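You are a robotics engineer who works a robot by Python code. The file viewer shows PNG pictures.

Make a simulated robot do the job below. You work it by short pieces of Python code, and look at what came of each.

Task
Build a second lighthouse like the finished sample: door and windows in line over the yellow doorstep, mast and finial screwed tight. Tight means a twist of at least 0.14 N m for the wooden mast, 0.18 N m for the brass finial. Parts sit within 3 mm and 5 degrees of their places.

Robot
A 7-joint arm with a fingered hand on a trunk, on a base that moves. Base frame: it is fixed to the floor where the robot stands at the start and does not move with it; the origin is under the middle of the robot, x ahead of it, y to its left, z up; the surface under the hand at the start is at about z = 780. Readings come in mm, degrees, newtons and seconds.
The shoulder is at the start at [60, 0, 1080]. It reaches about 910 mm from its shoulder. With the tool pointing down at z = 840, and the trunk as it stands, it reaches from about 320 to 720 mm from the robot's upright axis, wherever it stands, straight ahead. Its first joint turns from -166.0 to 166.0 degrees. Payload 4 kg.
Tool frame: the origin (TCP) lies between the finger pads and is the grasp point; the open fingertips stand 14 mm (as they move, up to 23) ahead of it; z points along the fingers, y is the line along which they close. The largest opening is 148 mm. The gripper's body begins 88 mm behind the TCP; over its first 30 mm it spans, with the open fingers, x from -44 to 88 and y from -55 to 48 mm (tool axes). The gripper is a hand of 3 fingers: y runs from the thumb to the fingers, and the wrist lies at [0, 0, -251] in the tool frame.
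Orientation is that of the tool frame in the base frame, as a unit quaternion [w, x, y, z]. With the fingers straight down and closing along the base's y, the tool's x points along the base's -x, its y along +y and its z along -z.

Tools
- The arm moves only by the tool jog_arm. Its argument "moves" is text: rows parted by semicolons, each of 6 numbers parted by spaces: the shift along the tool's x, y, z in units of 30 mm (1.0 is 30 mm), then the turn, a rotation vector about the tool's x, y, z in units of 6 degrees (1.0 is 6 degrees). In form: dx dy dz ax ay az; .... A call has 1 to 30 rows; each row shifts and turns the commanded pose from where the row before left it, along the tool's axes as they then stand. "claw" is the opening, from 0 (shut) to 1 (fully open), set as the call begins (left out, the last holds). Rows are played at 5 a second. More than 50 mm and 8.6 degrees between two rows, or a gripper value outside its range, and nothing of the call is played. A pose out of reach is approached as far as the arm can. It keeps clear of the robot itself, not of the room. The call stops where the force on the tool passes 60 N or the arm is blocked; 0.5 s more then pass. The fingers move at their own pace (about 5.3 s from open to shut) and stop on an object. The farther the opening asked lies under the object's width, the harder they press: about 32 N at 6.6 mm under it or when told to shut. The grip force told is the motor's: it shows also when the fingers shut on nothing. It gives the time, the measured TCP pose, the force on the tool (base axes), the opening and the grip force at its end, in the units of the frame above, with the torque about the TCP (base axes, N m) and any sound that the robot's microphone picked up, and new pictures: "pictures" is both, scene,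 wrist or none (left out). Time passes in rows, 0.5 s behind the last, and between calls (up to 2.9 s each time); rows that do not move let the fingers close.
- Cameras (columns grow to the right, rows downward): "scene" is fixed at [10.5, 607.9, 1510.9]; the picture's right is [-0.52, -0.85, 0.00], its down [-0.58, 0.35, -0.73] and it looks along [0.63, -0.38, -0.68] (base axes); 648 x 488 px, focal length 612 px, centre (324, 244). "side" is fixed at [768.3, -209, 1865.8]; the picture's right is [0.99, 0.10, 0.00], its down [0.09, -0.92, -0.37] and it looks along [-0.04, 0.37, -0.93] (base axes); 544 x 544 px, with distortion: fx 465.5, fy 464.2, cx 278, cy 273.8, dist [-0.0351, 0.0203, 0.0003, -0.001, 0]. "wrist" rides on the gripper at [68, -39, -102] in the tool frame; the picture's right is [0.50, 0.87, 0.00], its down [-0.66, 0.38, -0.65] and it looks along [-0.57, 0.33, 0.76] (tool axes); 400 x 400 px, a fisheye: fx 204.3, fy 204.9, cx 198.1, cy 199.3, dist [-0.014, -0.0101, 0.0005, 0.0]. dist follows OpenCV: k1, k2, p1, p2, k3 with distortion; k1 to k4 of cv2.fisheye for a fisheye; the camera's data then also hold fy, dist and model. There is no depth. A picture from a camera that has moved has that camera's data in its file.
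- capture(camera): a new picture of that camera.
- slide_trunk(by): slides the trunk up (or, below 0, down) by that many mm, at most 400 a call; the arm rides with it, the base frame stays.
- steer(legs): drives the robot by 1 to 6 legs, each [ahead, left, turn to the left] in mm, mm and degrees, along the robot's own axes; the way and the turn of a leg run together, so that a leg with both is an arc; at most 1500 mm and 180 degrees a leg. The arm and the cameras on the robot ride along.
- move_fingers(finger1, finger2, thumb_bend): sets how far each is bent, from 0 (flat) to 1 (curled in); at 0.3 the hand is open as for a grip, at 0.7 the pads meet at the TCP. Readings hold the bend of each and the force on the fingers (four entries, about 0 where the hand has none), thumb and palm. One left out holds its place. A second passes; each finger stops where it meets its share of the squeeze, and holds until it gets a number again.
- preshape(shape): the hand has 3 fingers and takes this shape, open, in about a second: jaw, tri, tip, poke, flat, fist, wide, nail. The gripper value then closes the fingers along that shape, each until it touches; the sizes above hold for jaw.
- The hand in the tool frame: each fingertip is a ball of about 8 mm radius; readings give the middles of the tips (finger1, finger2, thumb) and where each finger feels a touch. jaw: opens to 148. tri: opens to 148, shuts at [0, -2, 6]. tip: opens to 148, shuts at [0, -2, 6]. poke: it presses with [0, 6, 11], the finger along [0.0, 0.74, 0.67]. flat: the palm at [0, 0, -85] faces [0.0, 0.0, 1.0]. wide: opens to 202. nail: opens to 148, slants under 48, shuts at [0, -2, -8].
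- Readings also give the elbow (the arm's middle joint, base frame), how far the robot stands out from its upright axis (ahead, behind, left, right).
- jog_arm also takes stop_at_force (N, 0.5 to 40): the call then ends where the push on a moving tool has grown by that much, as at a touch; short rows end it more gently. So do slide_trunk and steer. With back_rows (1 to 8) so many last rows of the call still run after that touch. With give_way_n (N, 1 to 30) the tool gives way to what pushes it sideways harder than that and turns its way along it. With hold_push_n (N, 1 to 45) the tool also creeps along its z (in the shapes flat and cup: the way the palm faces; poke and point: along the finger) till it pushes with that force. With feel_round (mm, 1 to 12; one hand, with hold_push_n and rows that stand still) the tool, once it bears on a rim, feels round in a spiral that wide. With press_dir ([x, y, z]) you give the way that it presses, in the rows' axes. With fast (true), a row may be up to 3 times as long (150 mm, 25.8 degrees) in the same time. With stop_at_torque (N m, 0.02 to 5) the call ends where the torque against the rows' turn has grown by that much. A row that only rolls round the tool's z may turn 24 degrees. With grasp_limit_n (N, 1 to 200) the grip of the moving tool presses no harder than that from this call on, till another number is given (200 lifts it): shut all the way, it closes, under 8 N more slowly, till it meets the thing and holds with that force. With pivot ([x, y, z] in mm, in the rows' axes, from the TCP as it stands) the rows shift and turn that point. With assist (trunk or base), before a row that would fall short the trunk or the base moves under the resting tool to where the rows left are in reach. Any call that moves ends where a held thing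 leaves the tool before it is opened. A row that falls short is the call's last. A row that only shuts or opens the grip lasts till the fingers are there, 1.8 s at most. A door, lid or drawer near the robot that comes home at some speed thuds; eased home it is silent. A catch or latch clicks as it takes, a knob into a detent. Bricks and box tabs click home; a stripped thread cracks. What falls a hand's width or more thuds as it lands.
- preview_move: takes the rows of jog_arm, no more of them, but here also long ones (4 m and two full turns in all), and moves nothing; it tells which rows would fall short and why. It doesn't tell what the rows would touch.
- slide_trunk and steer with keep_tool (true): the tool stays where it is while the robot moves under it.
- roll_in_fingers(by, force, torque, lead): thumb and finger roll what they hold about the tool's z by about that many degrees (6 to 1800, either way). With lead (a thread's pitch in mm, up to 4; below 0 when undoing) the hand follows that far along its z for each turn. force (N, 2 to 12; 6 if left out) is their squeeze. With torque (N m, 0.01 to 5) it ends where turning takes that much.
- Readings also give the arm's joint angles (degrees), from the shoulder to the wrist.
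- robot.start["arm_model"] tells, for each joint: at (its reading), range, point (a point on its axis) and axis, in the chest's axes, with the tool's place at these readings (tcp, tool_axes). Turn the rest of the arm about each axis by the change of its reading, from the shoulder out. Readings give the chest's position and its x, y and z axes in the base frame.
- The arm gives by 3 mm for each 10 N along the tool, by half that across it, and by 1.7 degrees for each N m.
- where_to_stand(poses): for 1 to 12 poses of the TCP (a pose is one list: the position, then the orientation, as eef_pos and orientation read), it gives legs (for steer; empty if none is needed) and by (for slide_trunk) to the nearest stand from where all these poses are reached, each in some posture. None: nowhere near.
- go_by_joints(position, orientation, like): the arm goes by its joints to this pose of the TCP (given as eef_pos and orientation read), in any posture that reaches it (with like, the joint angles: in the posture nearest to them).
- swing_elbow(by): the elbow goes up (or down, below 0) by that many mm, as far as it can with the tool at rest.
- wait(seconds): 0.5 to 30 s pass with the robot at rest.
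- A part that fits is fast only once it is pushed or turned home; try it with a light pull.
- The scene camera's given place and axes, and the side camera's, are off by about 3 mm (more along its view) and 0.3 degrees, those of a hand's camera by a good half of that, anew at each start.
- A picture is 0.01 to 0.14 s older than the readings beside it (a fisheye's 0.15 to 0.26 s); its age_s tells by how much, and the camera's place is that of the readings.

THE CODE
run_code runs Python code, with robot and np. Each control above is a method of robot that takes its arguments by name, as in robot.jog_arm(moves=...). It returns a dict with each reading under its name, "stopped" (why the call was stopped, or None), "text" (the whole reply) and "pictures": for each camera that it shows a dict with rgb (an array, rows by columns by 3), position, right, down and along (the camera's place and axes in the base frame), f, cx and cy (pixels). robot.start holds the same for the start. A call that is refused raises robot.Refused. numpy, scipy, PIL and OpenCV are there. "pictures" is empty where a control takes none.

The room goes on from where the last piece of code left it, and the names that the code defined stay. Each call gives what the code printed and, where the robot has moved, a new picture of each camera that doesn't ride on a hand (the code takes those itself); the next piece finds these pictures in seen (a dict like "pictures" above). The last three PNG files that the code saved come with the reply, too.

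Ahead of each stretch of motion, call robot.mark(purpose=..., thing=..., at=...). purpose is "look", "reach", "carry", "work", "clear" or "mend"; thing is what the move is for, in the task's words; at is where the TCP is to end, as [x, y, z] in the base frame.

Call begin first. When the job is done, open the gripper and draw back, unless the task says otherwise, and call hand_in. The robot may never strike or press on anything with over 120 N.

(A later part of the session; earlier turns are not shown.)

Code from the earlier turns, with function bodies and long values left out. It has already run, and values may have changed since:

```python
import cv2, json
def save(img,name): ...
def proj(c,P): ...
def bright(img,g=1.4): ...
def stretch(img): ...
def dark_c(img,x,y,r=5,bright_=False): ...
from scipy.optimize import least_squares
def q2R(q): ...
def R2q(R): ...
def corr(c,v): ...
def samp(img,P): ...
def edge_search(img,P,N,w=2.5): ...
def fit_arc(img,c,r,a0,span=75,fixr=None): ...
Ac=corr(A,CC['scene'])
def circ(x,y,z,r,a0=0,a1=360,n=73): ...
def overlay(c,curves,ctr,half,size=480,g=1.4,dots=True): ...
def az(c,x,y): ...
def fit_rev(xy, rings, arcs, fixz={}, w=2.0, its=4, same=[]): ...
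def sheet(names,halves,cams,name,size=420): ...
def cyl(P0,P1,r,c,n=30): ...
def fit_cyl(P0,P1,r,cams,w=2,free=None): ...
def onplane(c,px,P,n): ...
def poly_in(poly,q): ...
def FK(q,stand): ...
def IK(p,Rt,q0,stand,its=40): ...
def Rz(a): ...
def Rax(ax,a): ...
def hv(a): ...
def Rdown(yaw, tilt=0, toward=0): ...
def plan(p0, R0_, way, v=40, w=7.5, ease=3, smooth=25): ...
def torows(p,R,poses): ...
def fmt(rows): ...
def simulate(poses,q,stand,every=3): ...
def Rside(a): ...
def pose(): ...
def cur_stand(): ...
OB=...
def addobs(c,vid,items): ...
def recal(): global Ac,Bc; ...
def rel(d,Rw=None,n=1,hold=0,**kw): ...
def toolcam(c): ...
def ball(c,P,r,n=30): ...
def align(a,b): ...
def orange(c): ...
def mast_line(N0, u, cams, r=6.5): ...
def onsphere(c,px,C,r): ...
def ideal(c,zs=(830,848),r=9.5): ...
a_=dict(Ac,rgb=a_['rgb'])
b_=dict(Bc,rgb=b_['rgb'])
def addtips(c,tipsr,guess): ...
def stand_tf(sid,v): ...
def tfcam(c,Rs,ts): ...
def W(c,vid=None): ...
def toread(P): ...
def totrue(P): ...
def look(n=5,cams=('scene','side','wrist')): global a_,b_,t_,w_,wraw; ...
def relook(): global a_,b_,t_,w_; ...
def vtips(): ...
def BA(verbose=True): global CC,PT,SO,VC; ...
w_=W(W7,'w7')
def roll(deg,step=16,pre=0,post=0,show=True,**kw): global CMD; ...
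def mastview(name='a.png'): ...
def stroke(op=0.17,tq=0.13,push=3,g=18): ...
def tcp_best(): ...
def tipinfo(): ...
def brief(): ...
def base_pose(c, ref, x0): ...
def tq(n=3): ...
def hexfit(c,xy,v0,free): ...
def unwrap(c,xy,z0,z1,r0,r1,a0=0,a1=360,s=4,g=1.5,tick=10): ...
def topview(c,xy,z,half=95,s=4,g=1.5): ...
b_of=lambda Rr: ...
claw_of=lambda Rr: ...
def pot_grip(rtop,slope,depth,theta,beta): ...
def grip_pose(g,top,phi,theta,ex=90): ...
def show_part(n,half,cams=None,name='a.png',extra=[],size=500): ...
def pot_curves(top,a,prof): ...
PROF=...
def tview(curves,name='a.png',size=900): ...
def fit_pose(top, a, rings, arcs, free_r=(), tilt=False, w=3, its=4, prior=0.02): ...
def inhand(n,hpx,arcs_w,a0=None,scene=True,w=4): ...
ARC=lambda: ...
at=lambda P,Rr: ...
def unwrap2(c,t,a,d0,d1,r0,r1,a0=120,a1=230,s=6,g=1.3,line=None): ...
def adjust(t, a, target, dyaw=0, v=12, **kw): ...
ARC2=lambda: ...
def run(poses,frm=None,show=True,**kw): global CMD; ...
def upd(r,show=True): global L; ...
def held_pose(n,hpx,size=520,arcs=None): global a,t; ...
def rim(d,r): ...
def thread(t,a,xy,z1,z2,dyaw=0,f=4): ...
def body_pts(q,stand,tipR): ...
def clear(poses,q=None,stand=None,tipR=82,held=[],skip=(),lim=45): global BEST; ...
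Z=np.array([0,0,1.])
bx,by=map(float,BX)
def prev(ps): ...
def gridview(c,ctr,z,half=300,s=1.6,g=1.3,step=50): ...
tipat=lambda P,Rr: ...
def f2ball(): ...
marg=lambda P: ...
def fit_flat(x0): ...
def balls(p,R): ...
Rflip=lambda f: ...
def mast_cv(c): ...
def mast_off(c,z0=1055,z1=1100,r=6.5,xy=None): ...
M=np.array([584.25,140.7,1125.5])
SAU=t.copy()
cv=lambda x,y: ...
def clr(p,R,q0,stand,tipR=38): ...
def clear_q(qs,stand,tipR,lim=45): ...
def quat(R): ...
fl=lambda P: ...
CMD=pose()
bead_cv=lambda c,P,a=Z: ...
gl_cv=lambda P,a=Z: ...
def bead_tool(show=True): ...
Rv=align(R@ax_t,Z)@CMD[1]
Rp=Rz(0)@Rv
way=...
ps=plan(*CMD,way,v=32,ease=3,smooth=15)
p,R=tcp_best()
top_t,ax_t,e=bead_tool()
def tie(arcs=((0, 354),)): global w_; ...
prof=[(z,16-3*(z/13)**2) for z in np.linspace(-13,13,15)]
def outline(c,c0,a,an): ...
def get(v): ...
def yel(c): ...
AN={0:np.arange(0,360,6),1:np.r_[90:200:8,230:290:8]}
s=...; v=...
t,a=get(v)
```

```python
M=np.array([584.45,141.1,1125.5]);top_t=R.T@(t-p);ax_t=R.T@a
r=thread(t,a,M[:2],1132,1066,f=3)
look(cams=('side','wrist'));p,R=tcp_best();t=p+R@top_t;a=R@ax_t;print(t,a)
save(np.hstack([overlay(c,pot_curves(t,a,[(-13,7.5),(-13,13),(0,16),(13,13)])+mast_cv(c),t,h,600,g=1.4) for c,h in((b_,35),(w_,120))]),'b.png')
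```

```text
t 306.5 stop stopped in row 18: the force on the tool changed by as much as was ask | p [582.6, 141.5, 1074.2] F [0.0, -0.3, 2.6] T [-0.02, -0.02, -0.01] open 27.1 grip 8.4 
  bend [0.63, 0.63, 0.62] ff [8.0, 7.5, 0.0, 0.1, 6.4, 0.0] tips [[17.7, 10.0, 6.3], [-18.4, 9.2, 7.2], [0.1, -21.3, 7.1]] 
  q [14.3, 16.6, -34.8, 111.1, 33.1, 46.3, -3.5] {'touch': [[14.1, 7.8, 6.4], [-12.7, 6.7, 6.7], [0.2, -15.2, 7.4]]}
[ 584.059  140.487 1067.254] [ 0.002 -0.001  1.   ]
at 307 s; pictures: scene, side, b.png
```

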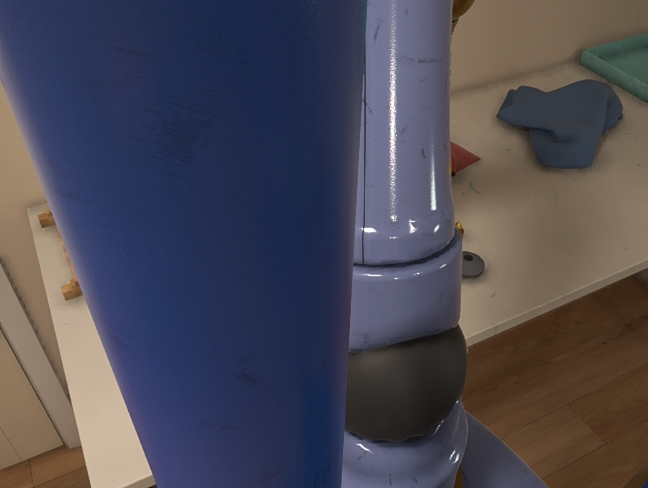

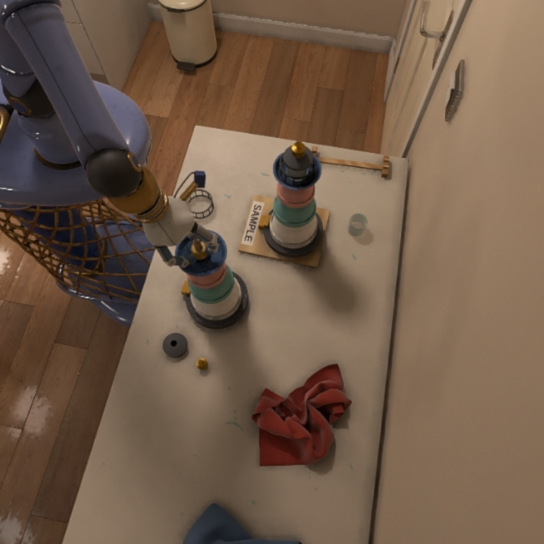

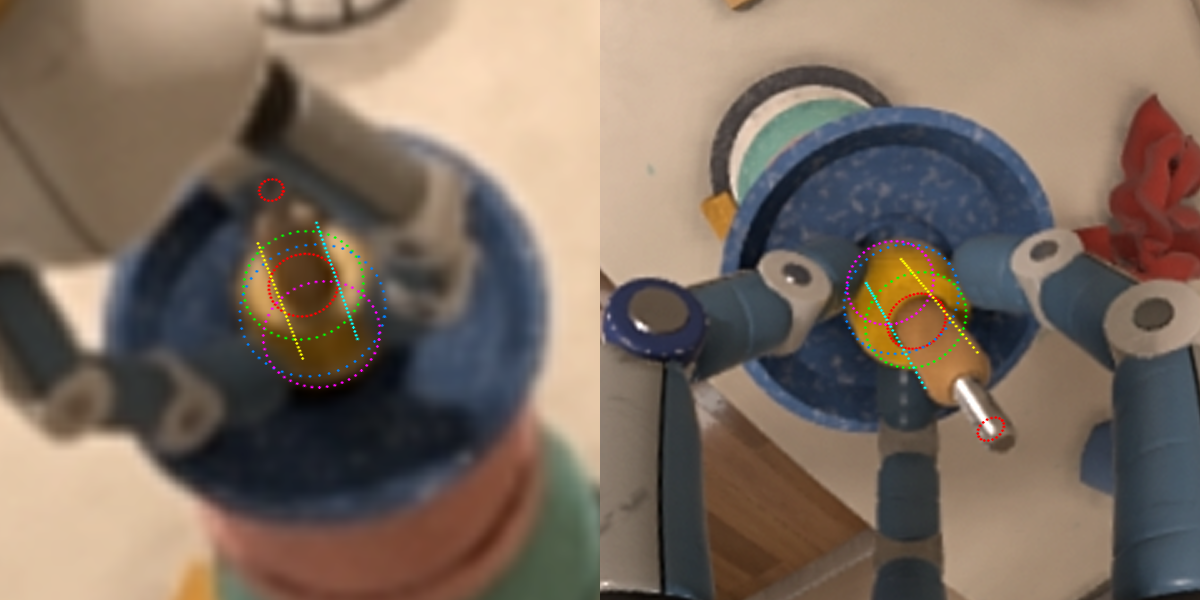

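```python
OB['tower'].append((bx,by,16,1080))
GL=np.array([915.3,370.7,804.]);Rgl=Rdown(-50-150,22,-50);Gg=GL-Rgl@[0,0,5.5];p0,Rc0=CMD
way=[(p0+[0,0,85],Rc0),((585,260,1175),Rc0),((620,430,1150),Rdown(-165,20,-15)),((740,505,1010),Rdown(-190,22,-40)),(Gg+[-25,25,75],Rgl),(Gg+[0,0,48],Rgl)]
ps=plan(p0+[0,0,2],Rc0,way,v=34,ease=3,smooth=15);q=clear(ps[4:]+[(Gg+[0,0,z],Rgl) for z in(30,15,0)],tipR=42)
assert BEST['sample/fore'][0]>15 and BEST['sample/fing'][0]>15
robot.mark(purpose='clear',thing='yellow bead',at=fl(p0+[0,0,85]))
r=run([(p0+[0,0,z],Rc0) for z in(.2,.6,1.2,2)]+ps[:4],frm=CMD,claw=0.27)
robot.mark(purpose='reach',thing='lantern glass',at=fl(Gg))
if not r['stopped']: r=run(ps[4:],frm=CMD,claw=0.45)
look();p,R=tcp_best()
save(np.hstack([overlay(c,gl_cv(np.r_[GL[:2],824.7]),GL,h,520,g=1.5) for c,h in((Ac,25),(b_,18),(w_,60))]),'c.png')
t=np.r_[M[:2],1066.7];save(np.hstack([overlay(c,pot_curves(t,Z,[(-13,7.5),(-13,13),(0,16),(13,13)])+mast_cv(c),t,h,600,g=1.4) for c,h in((a_,45),(b_,35))]),'b.png')
```

```text
rows 27 ikerr 0.0 qend [ -4.  83.  -7.  35. -14.  50. 122.] qmin [-24.  -6. -37.  35. -21.  39.  14.] qmax [  5.  83.  -7. 119.  20.  56. 131.] {'table/fing': (7, 26), 'sample/fing': (27, 26), 'sample/fore': (16, 26), 'sample/hand': (39, 19), 'glass/fing': (9, 26), 'mast/fing': (21, 0)}
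t 309.4 stop  | p [581.6, 146.4, 1158.4] F [0.1, 0.4, 0.4] T [-0.04, 0.02, -0.02] open 38.3 grip 0.0 
  bend [0.59, 0.59, 0.6] ff [0.0, 0.1, 0.0, 0.0, 0.0, 0.0] tips [[24.0, 13.6, 6.4], [-24.2, 14.0, 6.1], [-0.4, -28.4, 5.8]] 
  q [10.6, 9.9, -37.0, 103.2, 23.6, 57.3, 7.4] {}
  err [-1.089  0.493  1.63 ] [-0.221 -0.049 -0.037]
t 314.7 stop  | p [913.1, 372.3, 858.0] F [-0.2, -0.4, -0.4] T [-0.02, -0.01, 0.02] open 65.5 grip 0.1 
  bend [0.52, 0.52, 0.52] ff [0.1, 0.0, 0.0, 0.0, 0.1, 0.0] tips [[35.4, 20.6, 6.2], [-36.0, 20.1, 6.3], [0.1, -41.2, 5.7]] 
  q [-4.3, 75.1, -5.9, 41.3, -15.0, 51.1, 121.1] {}
  err [-0.876  0.022  0.9  ] [ 0.088  0.003 -0.046]
at 315 s; pictures: scene, side, c.png, b.png
```

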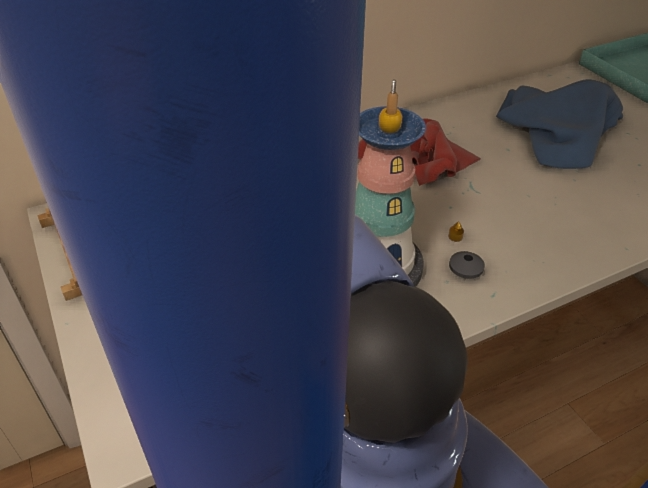

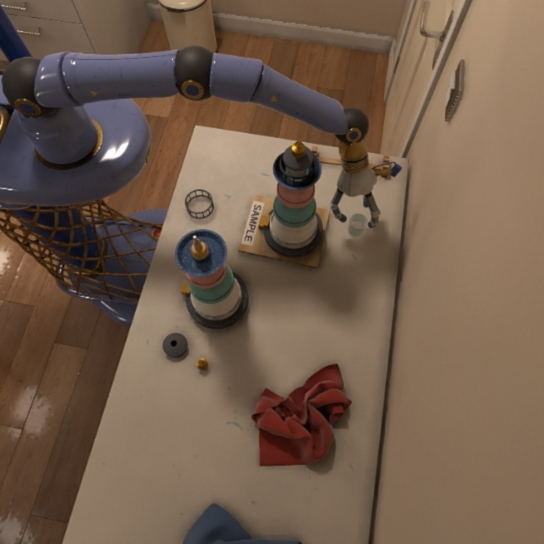

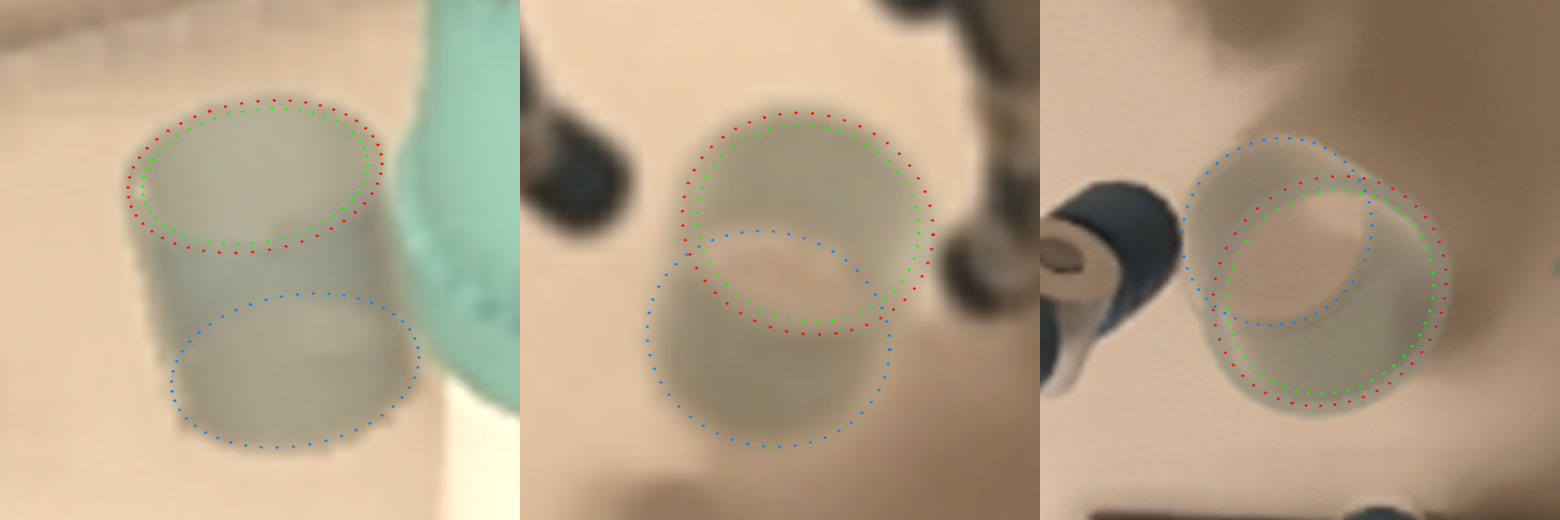

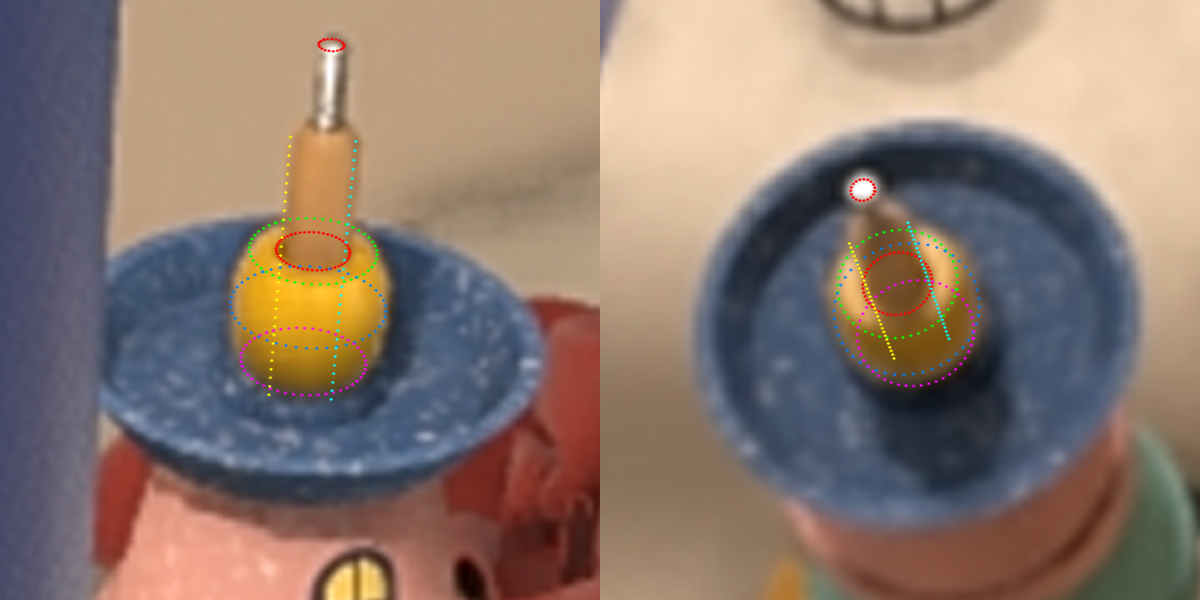

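```python
xy,rs,e=fit_rev(GL[:2],[(825.5,23),(780.8,23),(825.5,20),(780.8,20)],[(w_,0,100,260),(w_,1,-70,70),(b_,0,110,250),(b_,1,-70,70),(Ac,0,110,250),(Ac,1,-70,70),(w_,2,-45,45),(w_,3,130,230)],fixz={1:780.8,3:780.8},same=[(0,1),(2,3)]);print(xy,rs,e)
GLS=rs.copy();GL[:2]=xy;Gg=GL-Rgl@[0,0,5.8];d=Gg-p;print(d)
ps=plan(*CMD,[(CMD[0]+d,None)],v=5,ease=0);q=clear(ps,tipR=41)
r=run(ps,frm=CMD,stop_at_force=3)
assert not r['stopped']
r=upd(robot.jog_arm(moves='0 0 0 0 0 0; 0 0 0 0 0 0; 0 0 0 0 0 0',claw=0.15,grasp_limit_n=8))
look(cams=('side','wrist'));p,R=tcp_best()
PROF['glass']=[(0,23),(0,20),(45,23),(45,20)];gl_cv=lambda P,a=Z:pot_curves(P,a,PROF['glass'])
save(np.hstack([overlay(c,gl_cv(np.r_[GL[:2],825.7]),GL,h,650,g=1.5) for c,h in((b_,22),(w_,85))]),'c.png')
```

```text
[914.615 370.99 ] [[825.264  23.153]
 [780.801  23.152]
 [823.76   19.823]
 [780.8    19.823]] 0.3616026850821969
[  0.032  -0.029 -49.201]
rows 10 ikerr 0.0 qend [ -4.  83.  -6.  34. -15.  50. 122.] qmin [ -4.  77.  -6.  34. -15.  50. 121.] qmax [ -4.  83.  -6.  39. -15.  51. 122.] {'table/fing': (6, 9), 'sample/fing': (27, 9), 'sample/fore': (15, 9), 'glass/fing': (8, 9)}
t 317.1 stop  | p [913.3, 370.9, 809.1] F [0.2, -0.4, -0.1] T [-0.01, -0.06, -0.01] open 65.5 grip 0.1 
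  bend [0.52, 0.52, 0.52] ff [0.0, 0.1, 0.0, 0.0, 0.0, 0.1] tips [[35.4, 20.6, 6.2], [-36.0, 20.1, 6.3], [0.1, -41.2, 5.7]] 
  q [-4.1, 81.8, -6.4, 36.5, -14.7, 49.3, 121.9] {}
  err [-0.708 -1.349  1.202] [ 0.088  0.003 -0.046]
t 318.5 stop  | p [913.4, 371.2, 808.7] F [-0.6, 0.2, 0.1] T [0.05, 0.0, 0.0] open 43.2 grip 8.2 
  bend [0.59, 0.59, 0.58] ff [6.8, 7.9, 0.0, 0.0, 7.5, 0.1] tips [[24.4, 14.4, 5.4], [-25.4, 15.4, 6.3], [0.1, -29.1, 5.8]] 
  q [-4.1, 81.9, -6.4, 36.3, -14.7, 49.4, 121.9] {'mean force': [-0.05, 0.1, 0.3], 'touch': [[21.2, 12.0, 2.7], [-21.2, 12.2, 7.3], [-0.7, -22.7, 5.7]]}
at 319 s; pictures: scene, side, c.png
```

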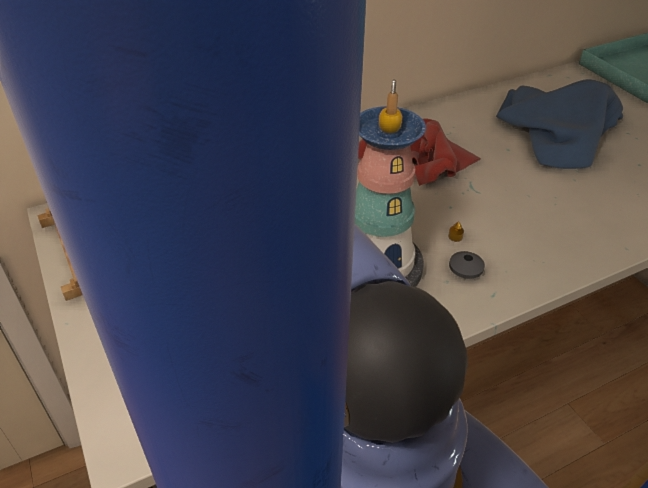

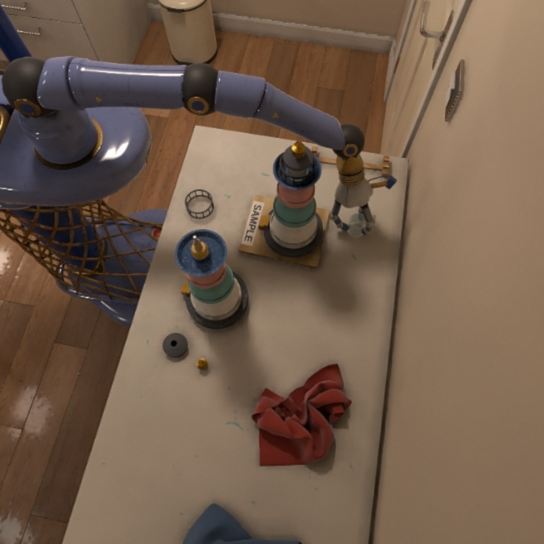

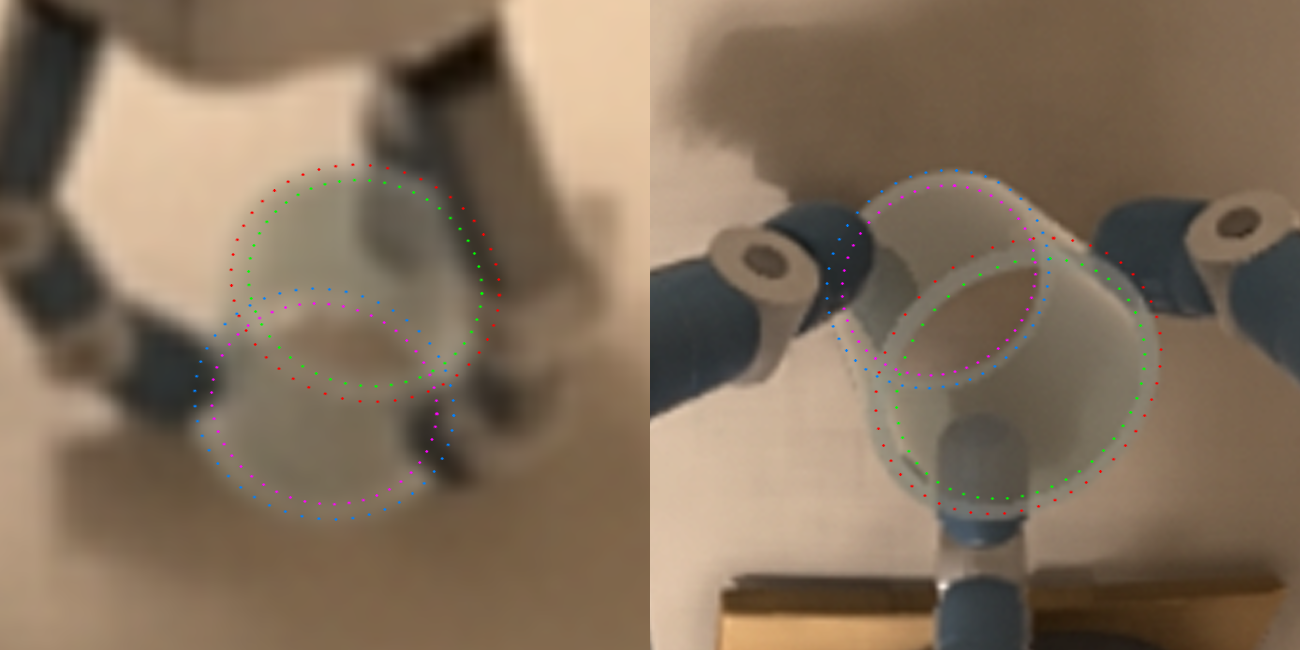

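```python
WG0=w_['rgb'].copy()
robot.mark(purpose='carry',thing='lantern glass',at=fl([*M[:2],1077]))
r=run(plan(*CMD,[(CMD[0]+[-3,8,30],None)],v=10,ease=1),frm=CMD)
look(cams=('side','wrist'));p,R=tcp_best()
GARC=lambda:[(w_,0,100,260),(w_,2,-60,30),(w_,1,-40,40),(w_,3,150,215),(b_,0,150,250),(b_,2,-60,40)]
t,a,rs,e=fit_pose(p+R@[0,0,5.8]+[-1,1,21.7],[-.02,.02,1],PROF['glass'],GARC(),tilt=True,w=3);print(t,a,e);top_t=R.T@(t-p);ax_t=R.T@a;print(top_t,ax_t)
save(np.hstack([overlay(c,gl_cv(t,a),t-22*a,h,650,g=1.5) for c,h in((b_,22),(w_,85))]),'c.png')
g0=WG0.mean(2);g1=w_['rgb'].mean(2);save(cv2.resize(bright(np.dstack([g0,g1,g1]),1.6)[110:290,110:290],None,fx=4,fy=4,interpolation=cv2.INTER_CUBIC),'b.png')
```

```text
t 320.0 stop  | p [910.5, 379.9, 839.4] F [-1.0, -0.3, -0.6] T [0.02, 0.02, -0.04] open 43.4 grip 7.8 
  bend [0.59, 0.59, 0.58] ff [6.2, 7.8, 0.1, 0.1, 7.7, 0.1] tips [[24.4, 14.4, 5.4], [-25.3, 14.6, 6.4], [0.1, -29.1, 5.8]] 
  q [-5.3, 76.6, -6.8, 42.0, -14.5, 49.2, 122.4] {'touch': [[21.3, 12.4, 2.3], [-21.0, 11.4, 7.2], [-0.8, -22.8, 6.7]]}
  err [-0.508 -0.349  1.502] [ 0.088  0.003 -0.046]
[910.665 380.811 856.626] [-0.022  0.038  0.999] 0.41078480723414645
[  5.549   2.785 -16.152] [ 0.293  0.158 -0.943]
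at 320 s; pictures: scene, side, c.png, b.png
```

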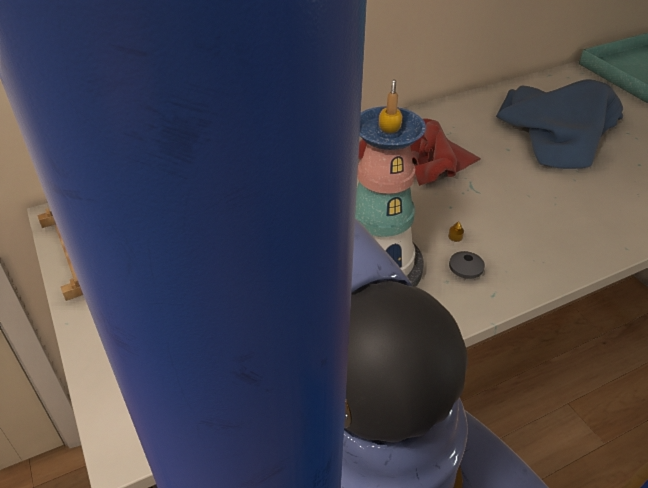

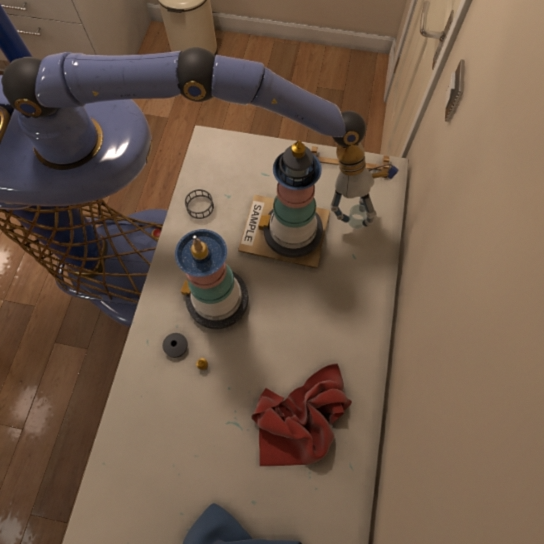

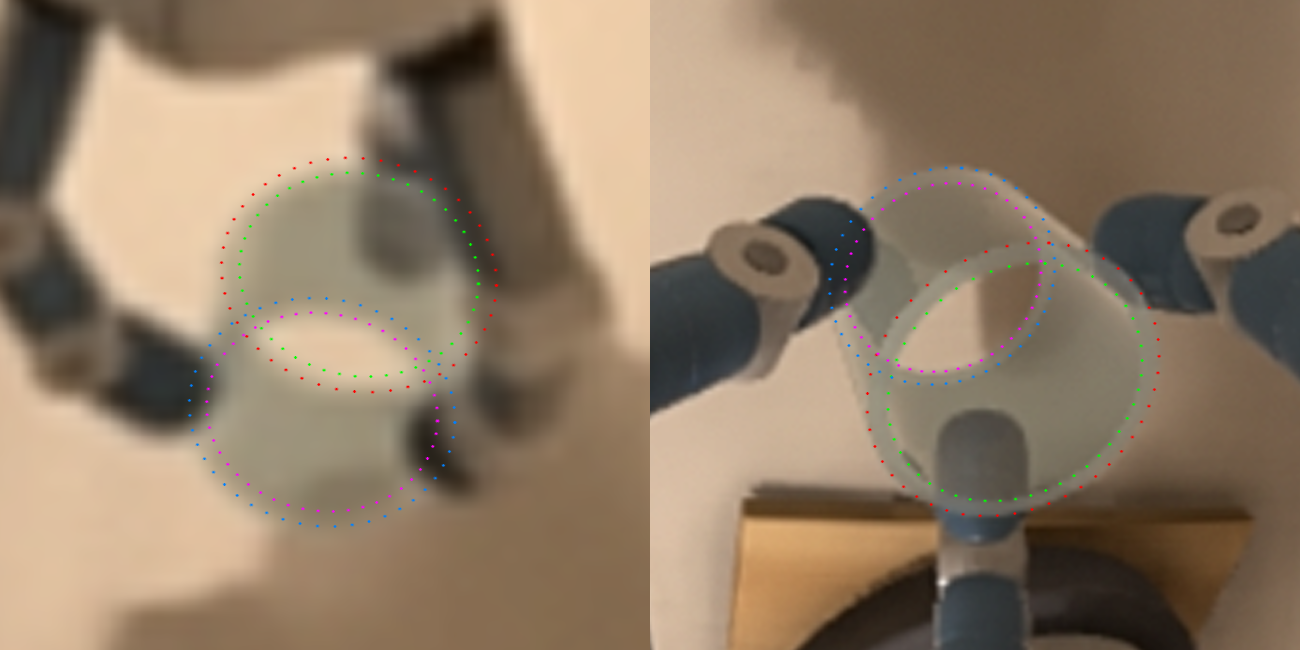

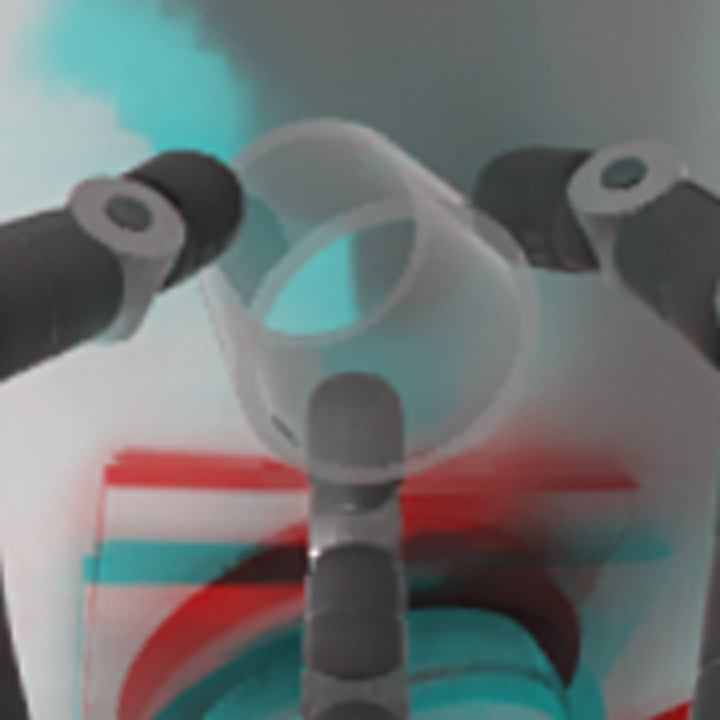

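```python
OB.pop('glass',None);Rv=align(a,Z)@CMD[1];Rp=Rz(45)@Rv
way=[(CMD[0]+[-25,35,55],CMD[1]),((740,505,1030),Rz(10)@Rv),((615,420,1175),Rz(32)@Rv),at((585,260,1197),Rp),at((*M[:2],1197),Rp),at((*M[:2],1136),Rp)]
ps=plan(*CMD,way,v=32,ease=3,smooth=12);q=clear(ps,tipR=29,held=rim(45,23)+rim(0,23))
r=run(ps,frm=CMD)
look(cams=('side','wrist'));p,R=tcp_best();t=p+R@top_t;a=R@ax_t;print(t,a)
save(np.hstack([overlay(c,gl_cv(t,a)+pot_curves(SAU,Z,PROF['saucer'][1:3]),t-40*a,h,650,g=1.3) for c,h in((b_,35),(w_,95))]),'c.png')
g1=w_['rgb'].mean(2);save(cv2.resize(bright(np.dstack([g0,g1,g1]),1.3)[110:290,110:290],None,fx=4,fy=4,interpolation=cv2.INTER_CUBIC),'b.png')
```

```text
rows 30 ikerr 0.0 qend [ 12.  13. -36. 108.  27.  51.   3.] qmin [-21.  -7. -37.  43. -18.  42.   3.] qmax [ 12.  76.  -4. 117.  27.  58. 127.] {'table/fing': (44, 0), 'table/held': (33, 0), 'sample/fing': (40, 4), 'sample/fore': (40, 0), 'mast/fing': (14, 28), 'mast/held': (14, 29), 'tower/fing': (23, 29), 'tower/held': (11, 29)}
t 326.3 stop  | p [581.7, 140.7, 1119.4] F [0.1, 0.6, -0.4] T [0.0, -0.02, 0.01] open 43.4 grip 8.5 
  bend [0.59, 0.58, 0.58] ff [5.9, 7.1, 0.0, 0.1, 7.4, 0.1] tips [[24.4, 14.4, 5.4], [-25.6, 14.1, 6.0], [0.1, -29.1, 5.8]] 
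  q [12.3, 12.3, -35.9, 107.6, 26.7, 50.6, 3.1] {'touch': [[21.2, 11.7, 4.2], [-21.3, 10.7, 6.9], [-1.0, -22.8, 5.6]]}
  err [-2.285 -0.218  0.697] [-0.167 -0.063 -0.221]
[ 582.939  140.713 1136.028] [-0.001  0.005  1.   ]
at 326 s; pictures: scene, side, c.png, b.png
```

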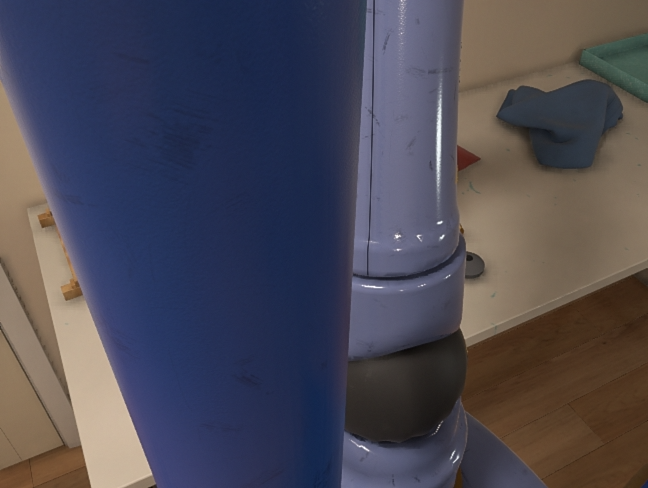

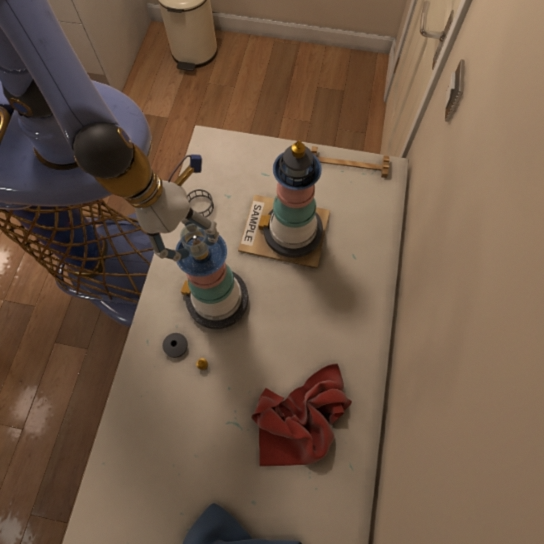

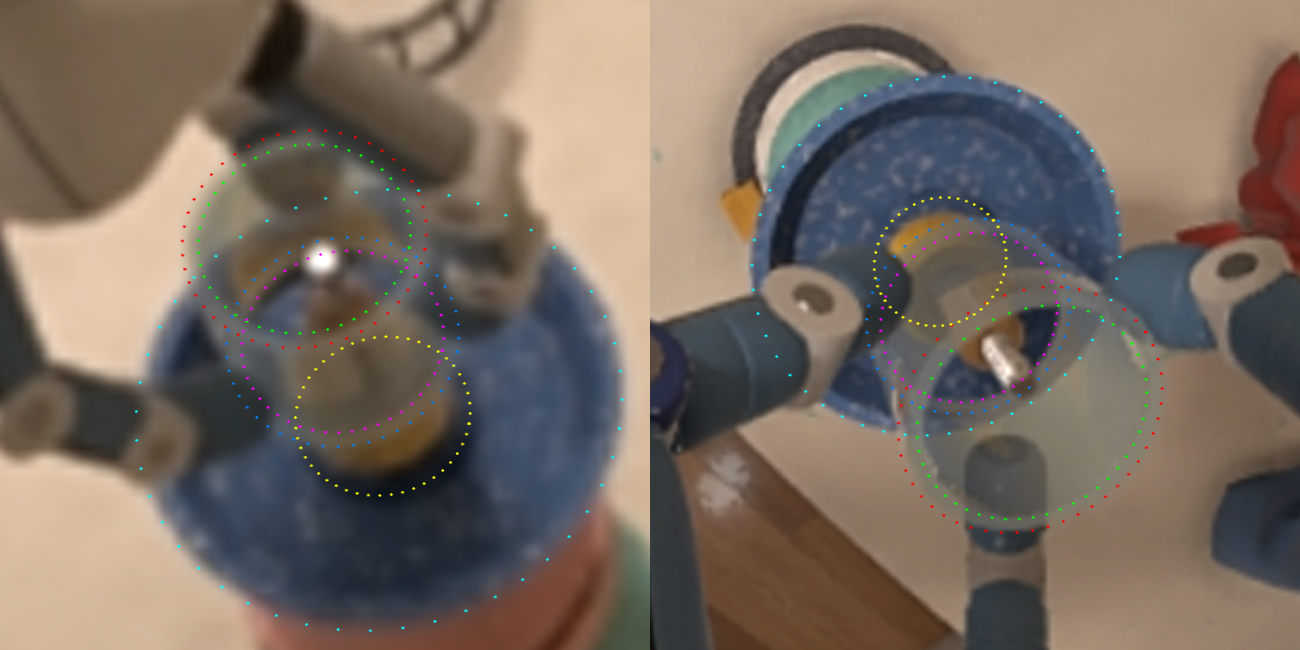

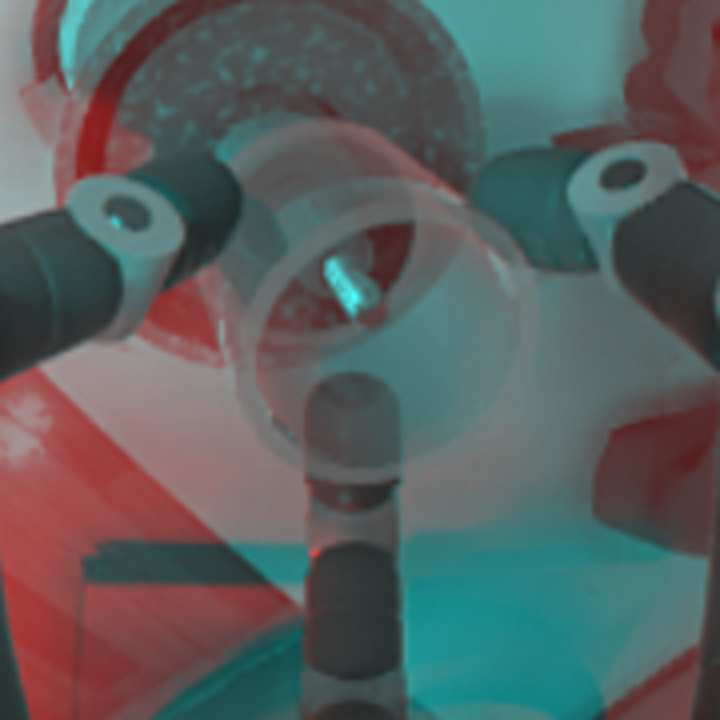

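```python
tie(((100,265),))
t0=w_['position']+R@(top_t-t_['position'])
arcs=[(w_,0,70,200),(w_,0,250,300),(w_,1,-50,50),(w_,3,130,205),(w_,2,-20,50),(b_,0,170,260)]
t,a,rs,e=fit_pose(t0,a,PROF['glass'],arcs,tilt=True,w=2.2);print(t0,t,a,e,t-45*a)
save(np.hstack([overlay(c,gl_cv(t,a)+pot_curves(SAU,Z,PROF['saucer'][1:3])+[circ(*M,2.5)],t-25*a,h,750,g=1.5) for c,h in((b_,28),(w_,65))]),'c.png')
```

```text
tie [-0.297 -0.517  0.182] [-0.297 -0.515  0.189] 0.31053461047757713
[ 583.429  139.868 1135.608] [ 583.42  139.12 1135.44] [ 0.006 -0.006  1.   ] 0.40598842774573185 [ 583.136  139.396 1090.441]
at 326 s; pictures: c.png
```

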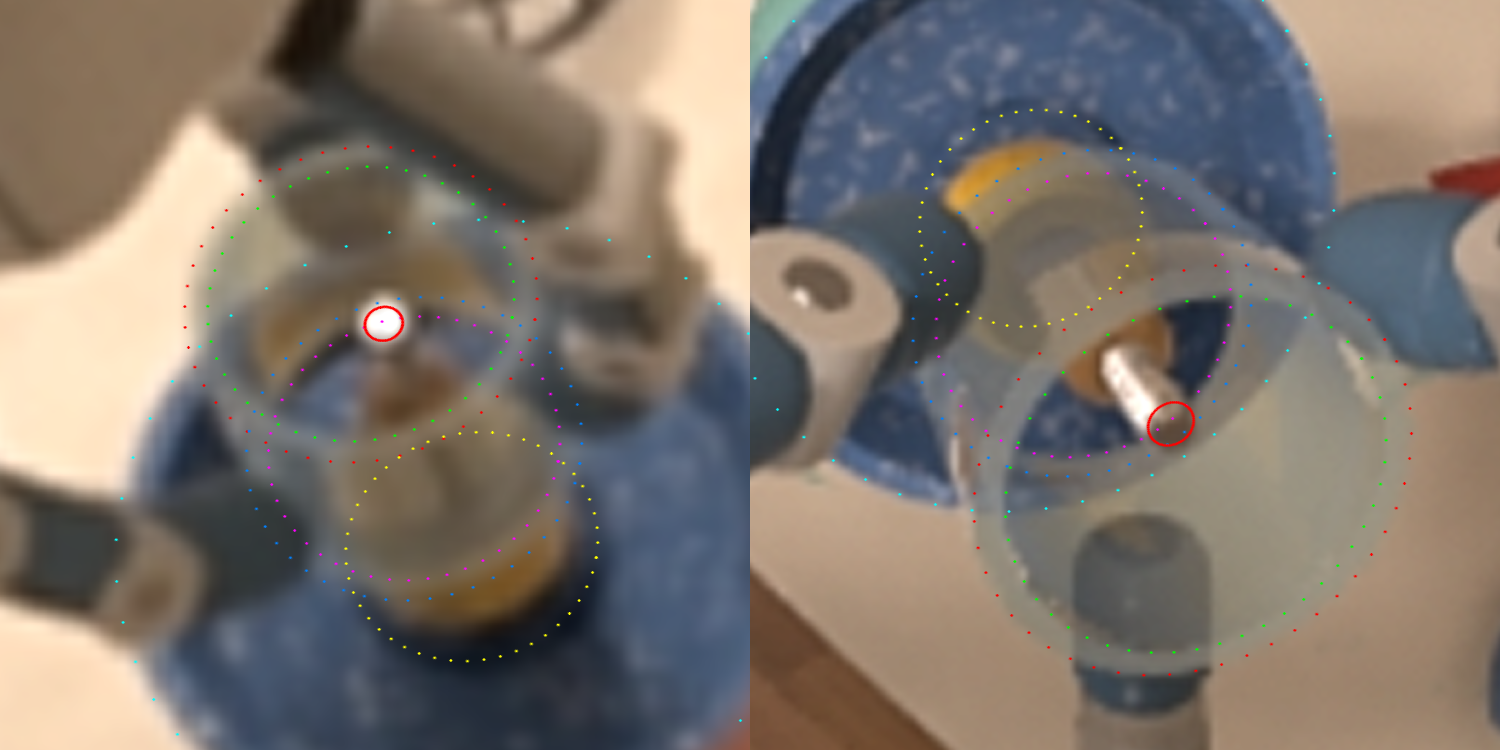

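```python
top_t=R.T@(t-p);ax_t=R.T@a
r=thread(t,a,[585.0,141.1],1126,1091.5,f=3)
look(cams=('side','wrist'));p,R=tcp_best();t=p+R@top_t;a=R@ax_t;print(t,a)
save(np.hstack([overlay(c,gl_cv(t,a)+pot_curves(SAU,Z,PROF['saucer'][1:3])+[circ(*M,2.5)],t-25*a,h,750,g=1.5) for c,h in((b_,32),(w_,100))]),'c.png')
```

```text
t 329.0 stop stopped in row 9: the force on the tool changed by as much as was aske | p [583.7, 141.0, 1076.6] F [0.6, -0.2, 2.3] T [0.04, 0.04, 0.03] open 43.6 grip 8.4 
  bend [0.59, 0.59, 0.58] ff [6.1, 7.8, 0.0, 0.0, 8.3, 0.0] tips [[26.0, 13.0, 5.4], [-25.1, 14.3, 6.6], [0.1, -29.1, 5.8]] 
  q [14.1, 15.3, -33.8, 112.3, 32.0, 43.8, -2.4] {'touch': [[20.5, 10.8, 4.0], [-21.2, 10.9, 5.6], [-1.0, -23.1, 6.1]]}
[ 585.129  140.413 1093.093] [-0.002 -0.001  1.   ]
at 329 s; pictures: scene, side, c.png
```

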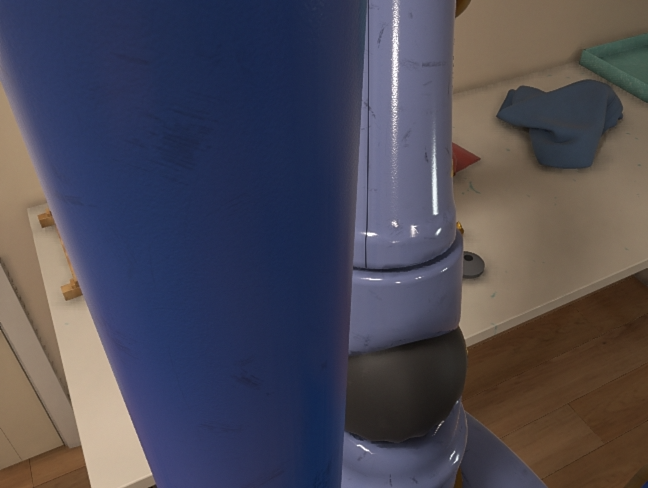

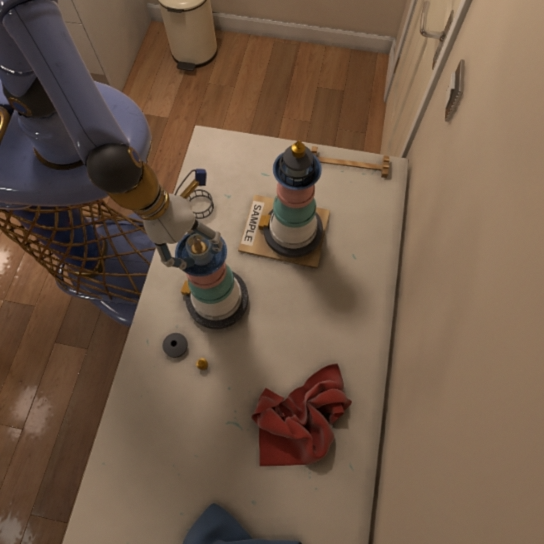

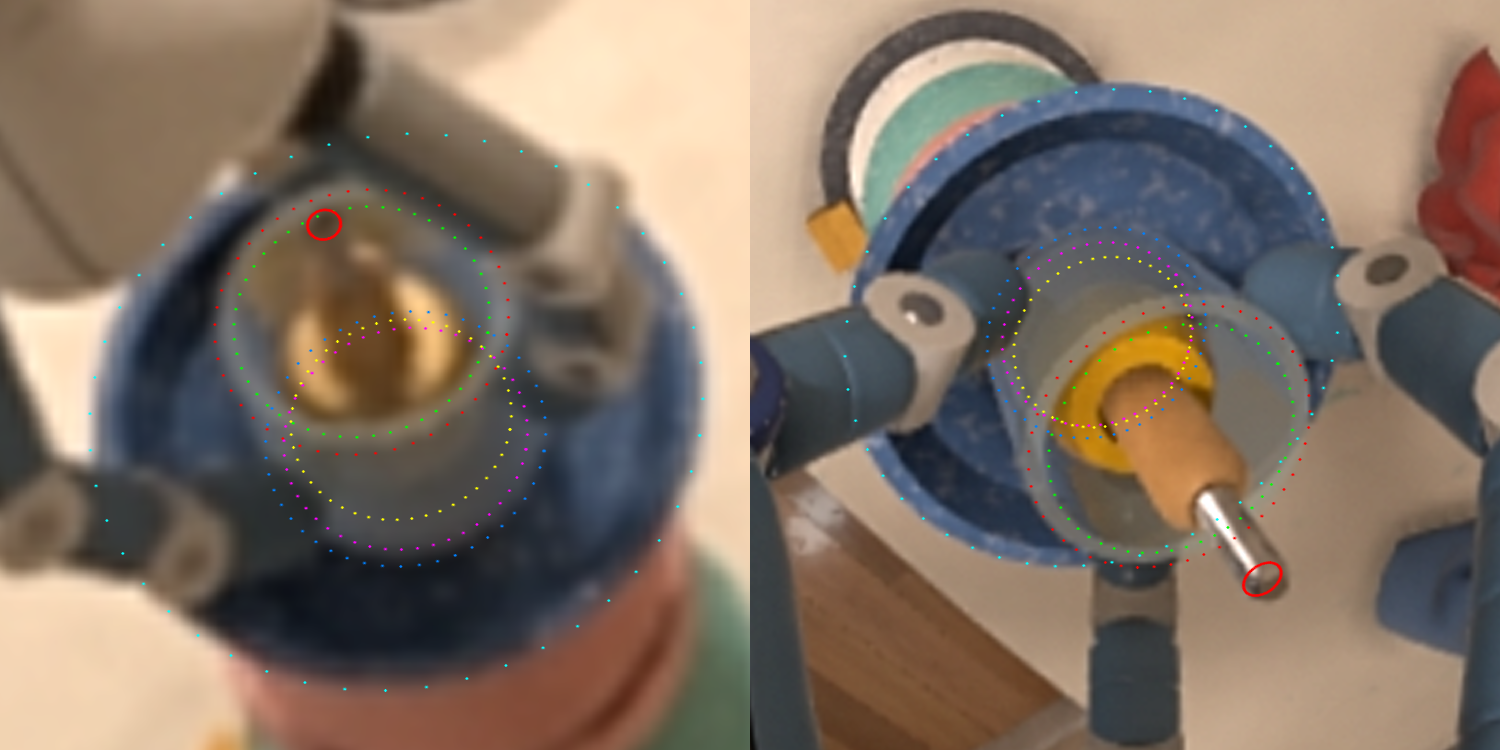

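```python
OB['tower'].append((bx,by,23,1094))
RL=np.array([496.5,395,808.]);Rr_=Rdown(-165);Gr=RL+[0,0,5.8];p0,Rc0=CMD
way=[(p0+[0,0,80],Rc0),((565,260,1150),Rdown(-158,15,-5)),((505,380,980),Rdown(-163,4,-5)),(Gr+[0,0,45],Rr_)]
ps=plan(p0+[0,0,2.5],Rc0,way,v=34,ease=3,smooth=15);q=clear(ps[4:]+[(Gr+[0,0,z],Rr_) for z in(30,15,0)],tipR=52)
print(prev(way+[(Gr,Rr_)]))
```

```text
rows 18 ikerr 0.0 qend [  5.  39.  -1. 139.  25.   1.  45.] qmin [-12.  -4. -37. 109.   2.   1.  17.] qmax [  5.  39.  -1. 142.  25.  54.  58.] {'table/fing': (19, 17), 'rail/fing': (7, 17), 'mast/fing': (24, 0), 'tower/fing': (40, 0)}
Traceback (most recent call last):
  File "code160", line 5, in <module>
    print(prev(way+[(Gr,Rr_)]))
          ~~~~^^^^^^^^^^^^^^^^
  File "code111", line 5, in prev
    return robot.preview_move(moves=fmt(torows(*pose(),ps)))['text'].split('\n')[:3]
                                        ~~~~~~^^^^^^^^^^^^
  File "code11", line 51, in torows
    rows.append(np.r_[R.T@(p2-p)/30,np.degrees(Rot.from_matrix(R.T@R2).as_rotvec())/6]);p,R=p2,R2
                           ~~^~
TypeError: unsupported operand type(s) for -: 'tuple' and 'tuple'
at 329 s; pictures: none, as the robot has not moved
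```

```python
def prev(ps): return robot.preview_move(moves=fmt(torows(*pose(),[(np.array(a,float),b) for a,b in ps])))['text'].split('\n')[:3]
pv=prev(way+[(Gr,Rr_)]);print(pv);assert pv[0].startswith('every row')
robot.mark(purpose='clear',thing='lantern glass',at=fl(p0+[0,0,80]))
r=run([(p0+[0,0,z],Rc0) for z in(.2,.6,1.2,2.5)]+ps[:4],frm=CMD,claw=0.4)
robot.mark(purpose='reach',thing='railing',at=fl(Gr))
if not r['stopped']: r=run(ps[4:],frm=CMD,claw=0.6)
look(cams=('side','wrist'));p,R=tcp_best()
cv=[circ(*RL[:2],z,r_) for z,r_ in((811,36.5),(811,32.5),(807,36.5),(781,36.5))]
save(np.hstack([overlay(c,cv,RL-[0,0,12],h,520,g=1.5) for c,h in((Ac,35),(b_,22),(w_,70))]),'c.png')
save(overlay(w_,[],RL-[0,0,12],70,900,g=2),'b.png')
```

```text
['every row is in reach', 'fingertips at the last pose, as now bent (base frame): [[525.0, 389.0, 809.0], [476.0, 376.0, 808.0], [489.0, 424.0, 808.0]]']
t 332.1 stop  | p [583.0, 148.3, 1155.2] F [-0.5, 0.4, 0.0] T [-0.03, 0.01, 0.01] open 58.9 grip 0.0 
  bend [0.54, 0.54, 0.54] ff [0.0, 0.0, 0.1, 0.0, 0.0, 0.1] tips [[33.1, 17.9, 5.2], [-32.4, 18.3, 7.1], [0.2, -36.2, 5.7]] 
  q [10.3, 8.8, -35.8, 104.9, 22.1, 54.7, 8.8] {}
  err [ 0.48  -0.209  0.203] [ 0.091 -0.043  0.198]
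t 335.6 stop  | p [497.1, 397.7, 859.9] F [0.0, 0.2, -0.1] T [-0.03, 0.01, 0.01] open 88.2 grip 0.0 
  bend [0.46, 0.46, 0.46] ff [0.1, 0.1, 0.0, 0.0, 0.0, 0.1] tips [[46.7, 26.2, 5.5], [-45.2, 25.7, 6.1], [0.2, -51.9, 6.1]] 
  q [-0.2, 29.7, -5.8, 141.4, 19.3, 9.3, 50.5] {}
  err [0.6 2.7 1.1] [ 0.144 -0.212  0.174]
at 336 s; pictures: scene, side, c.png, b.png
```

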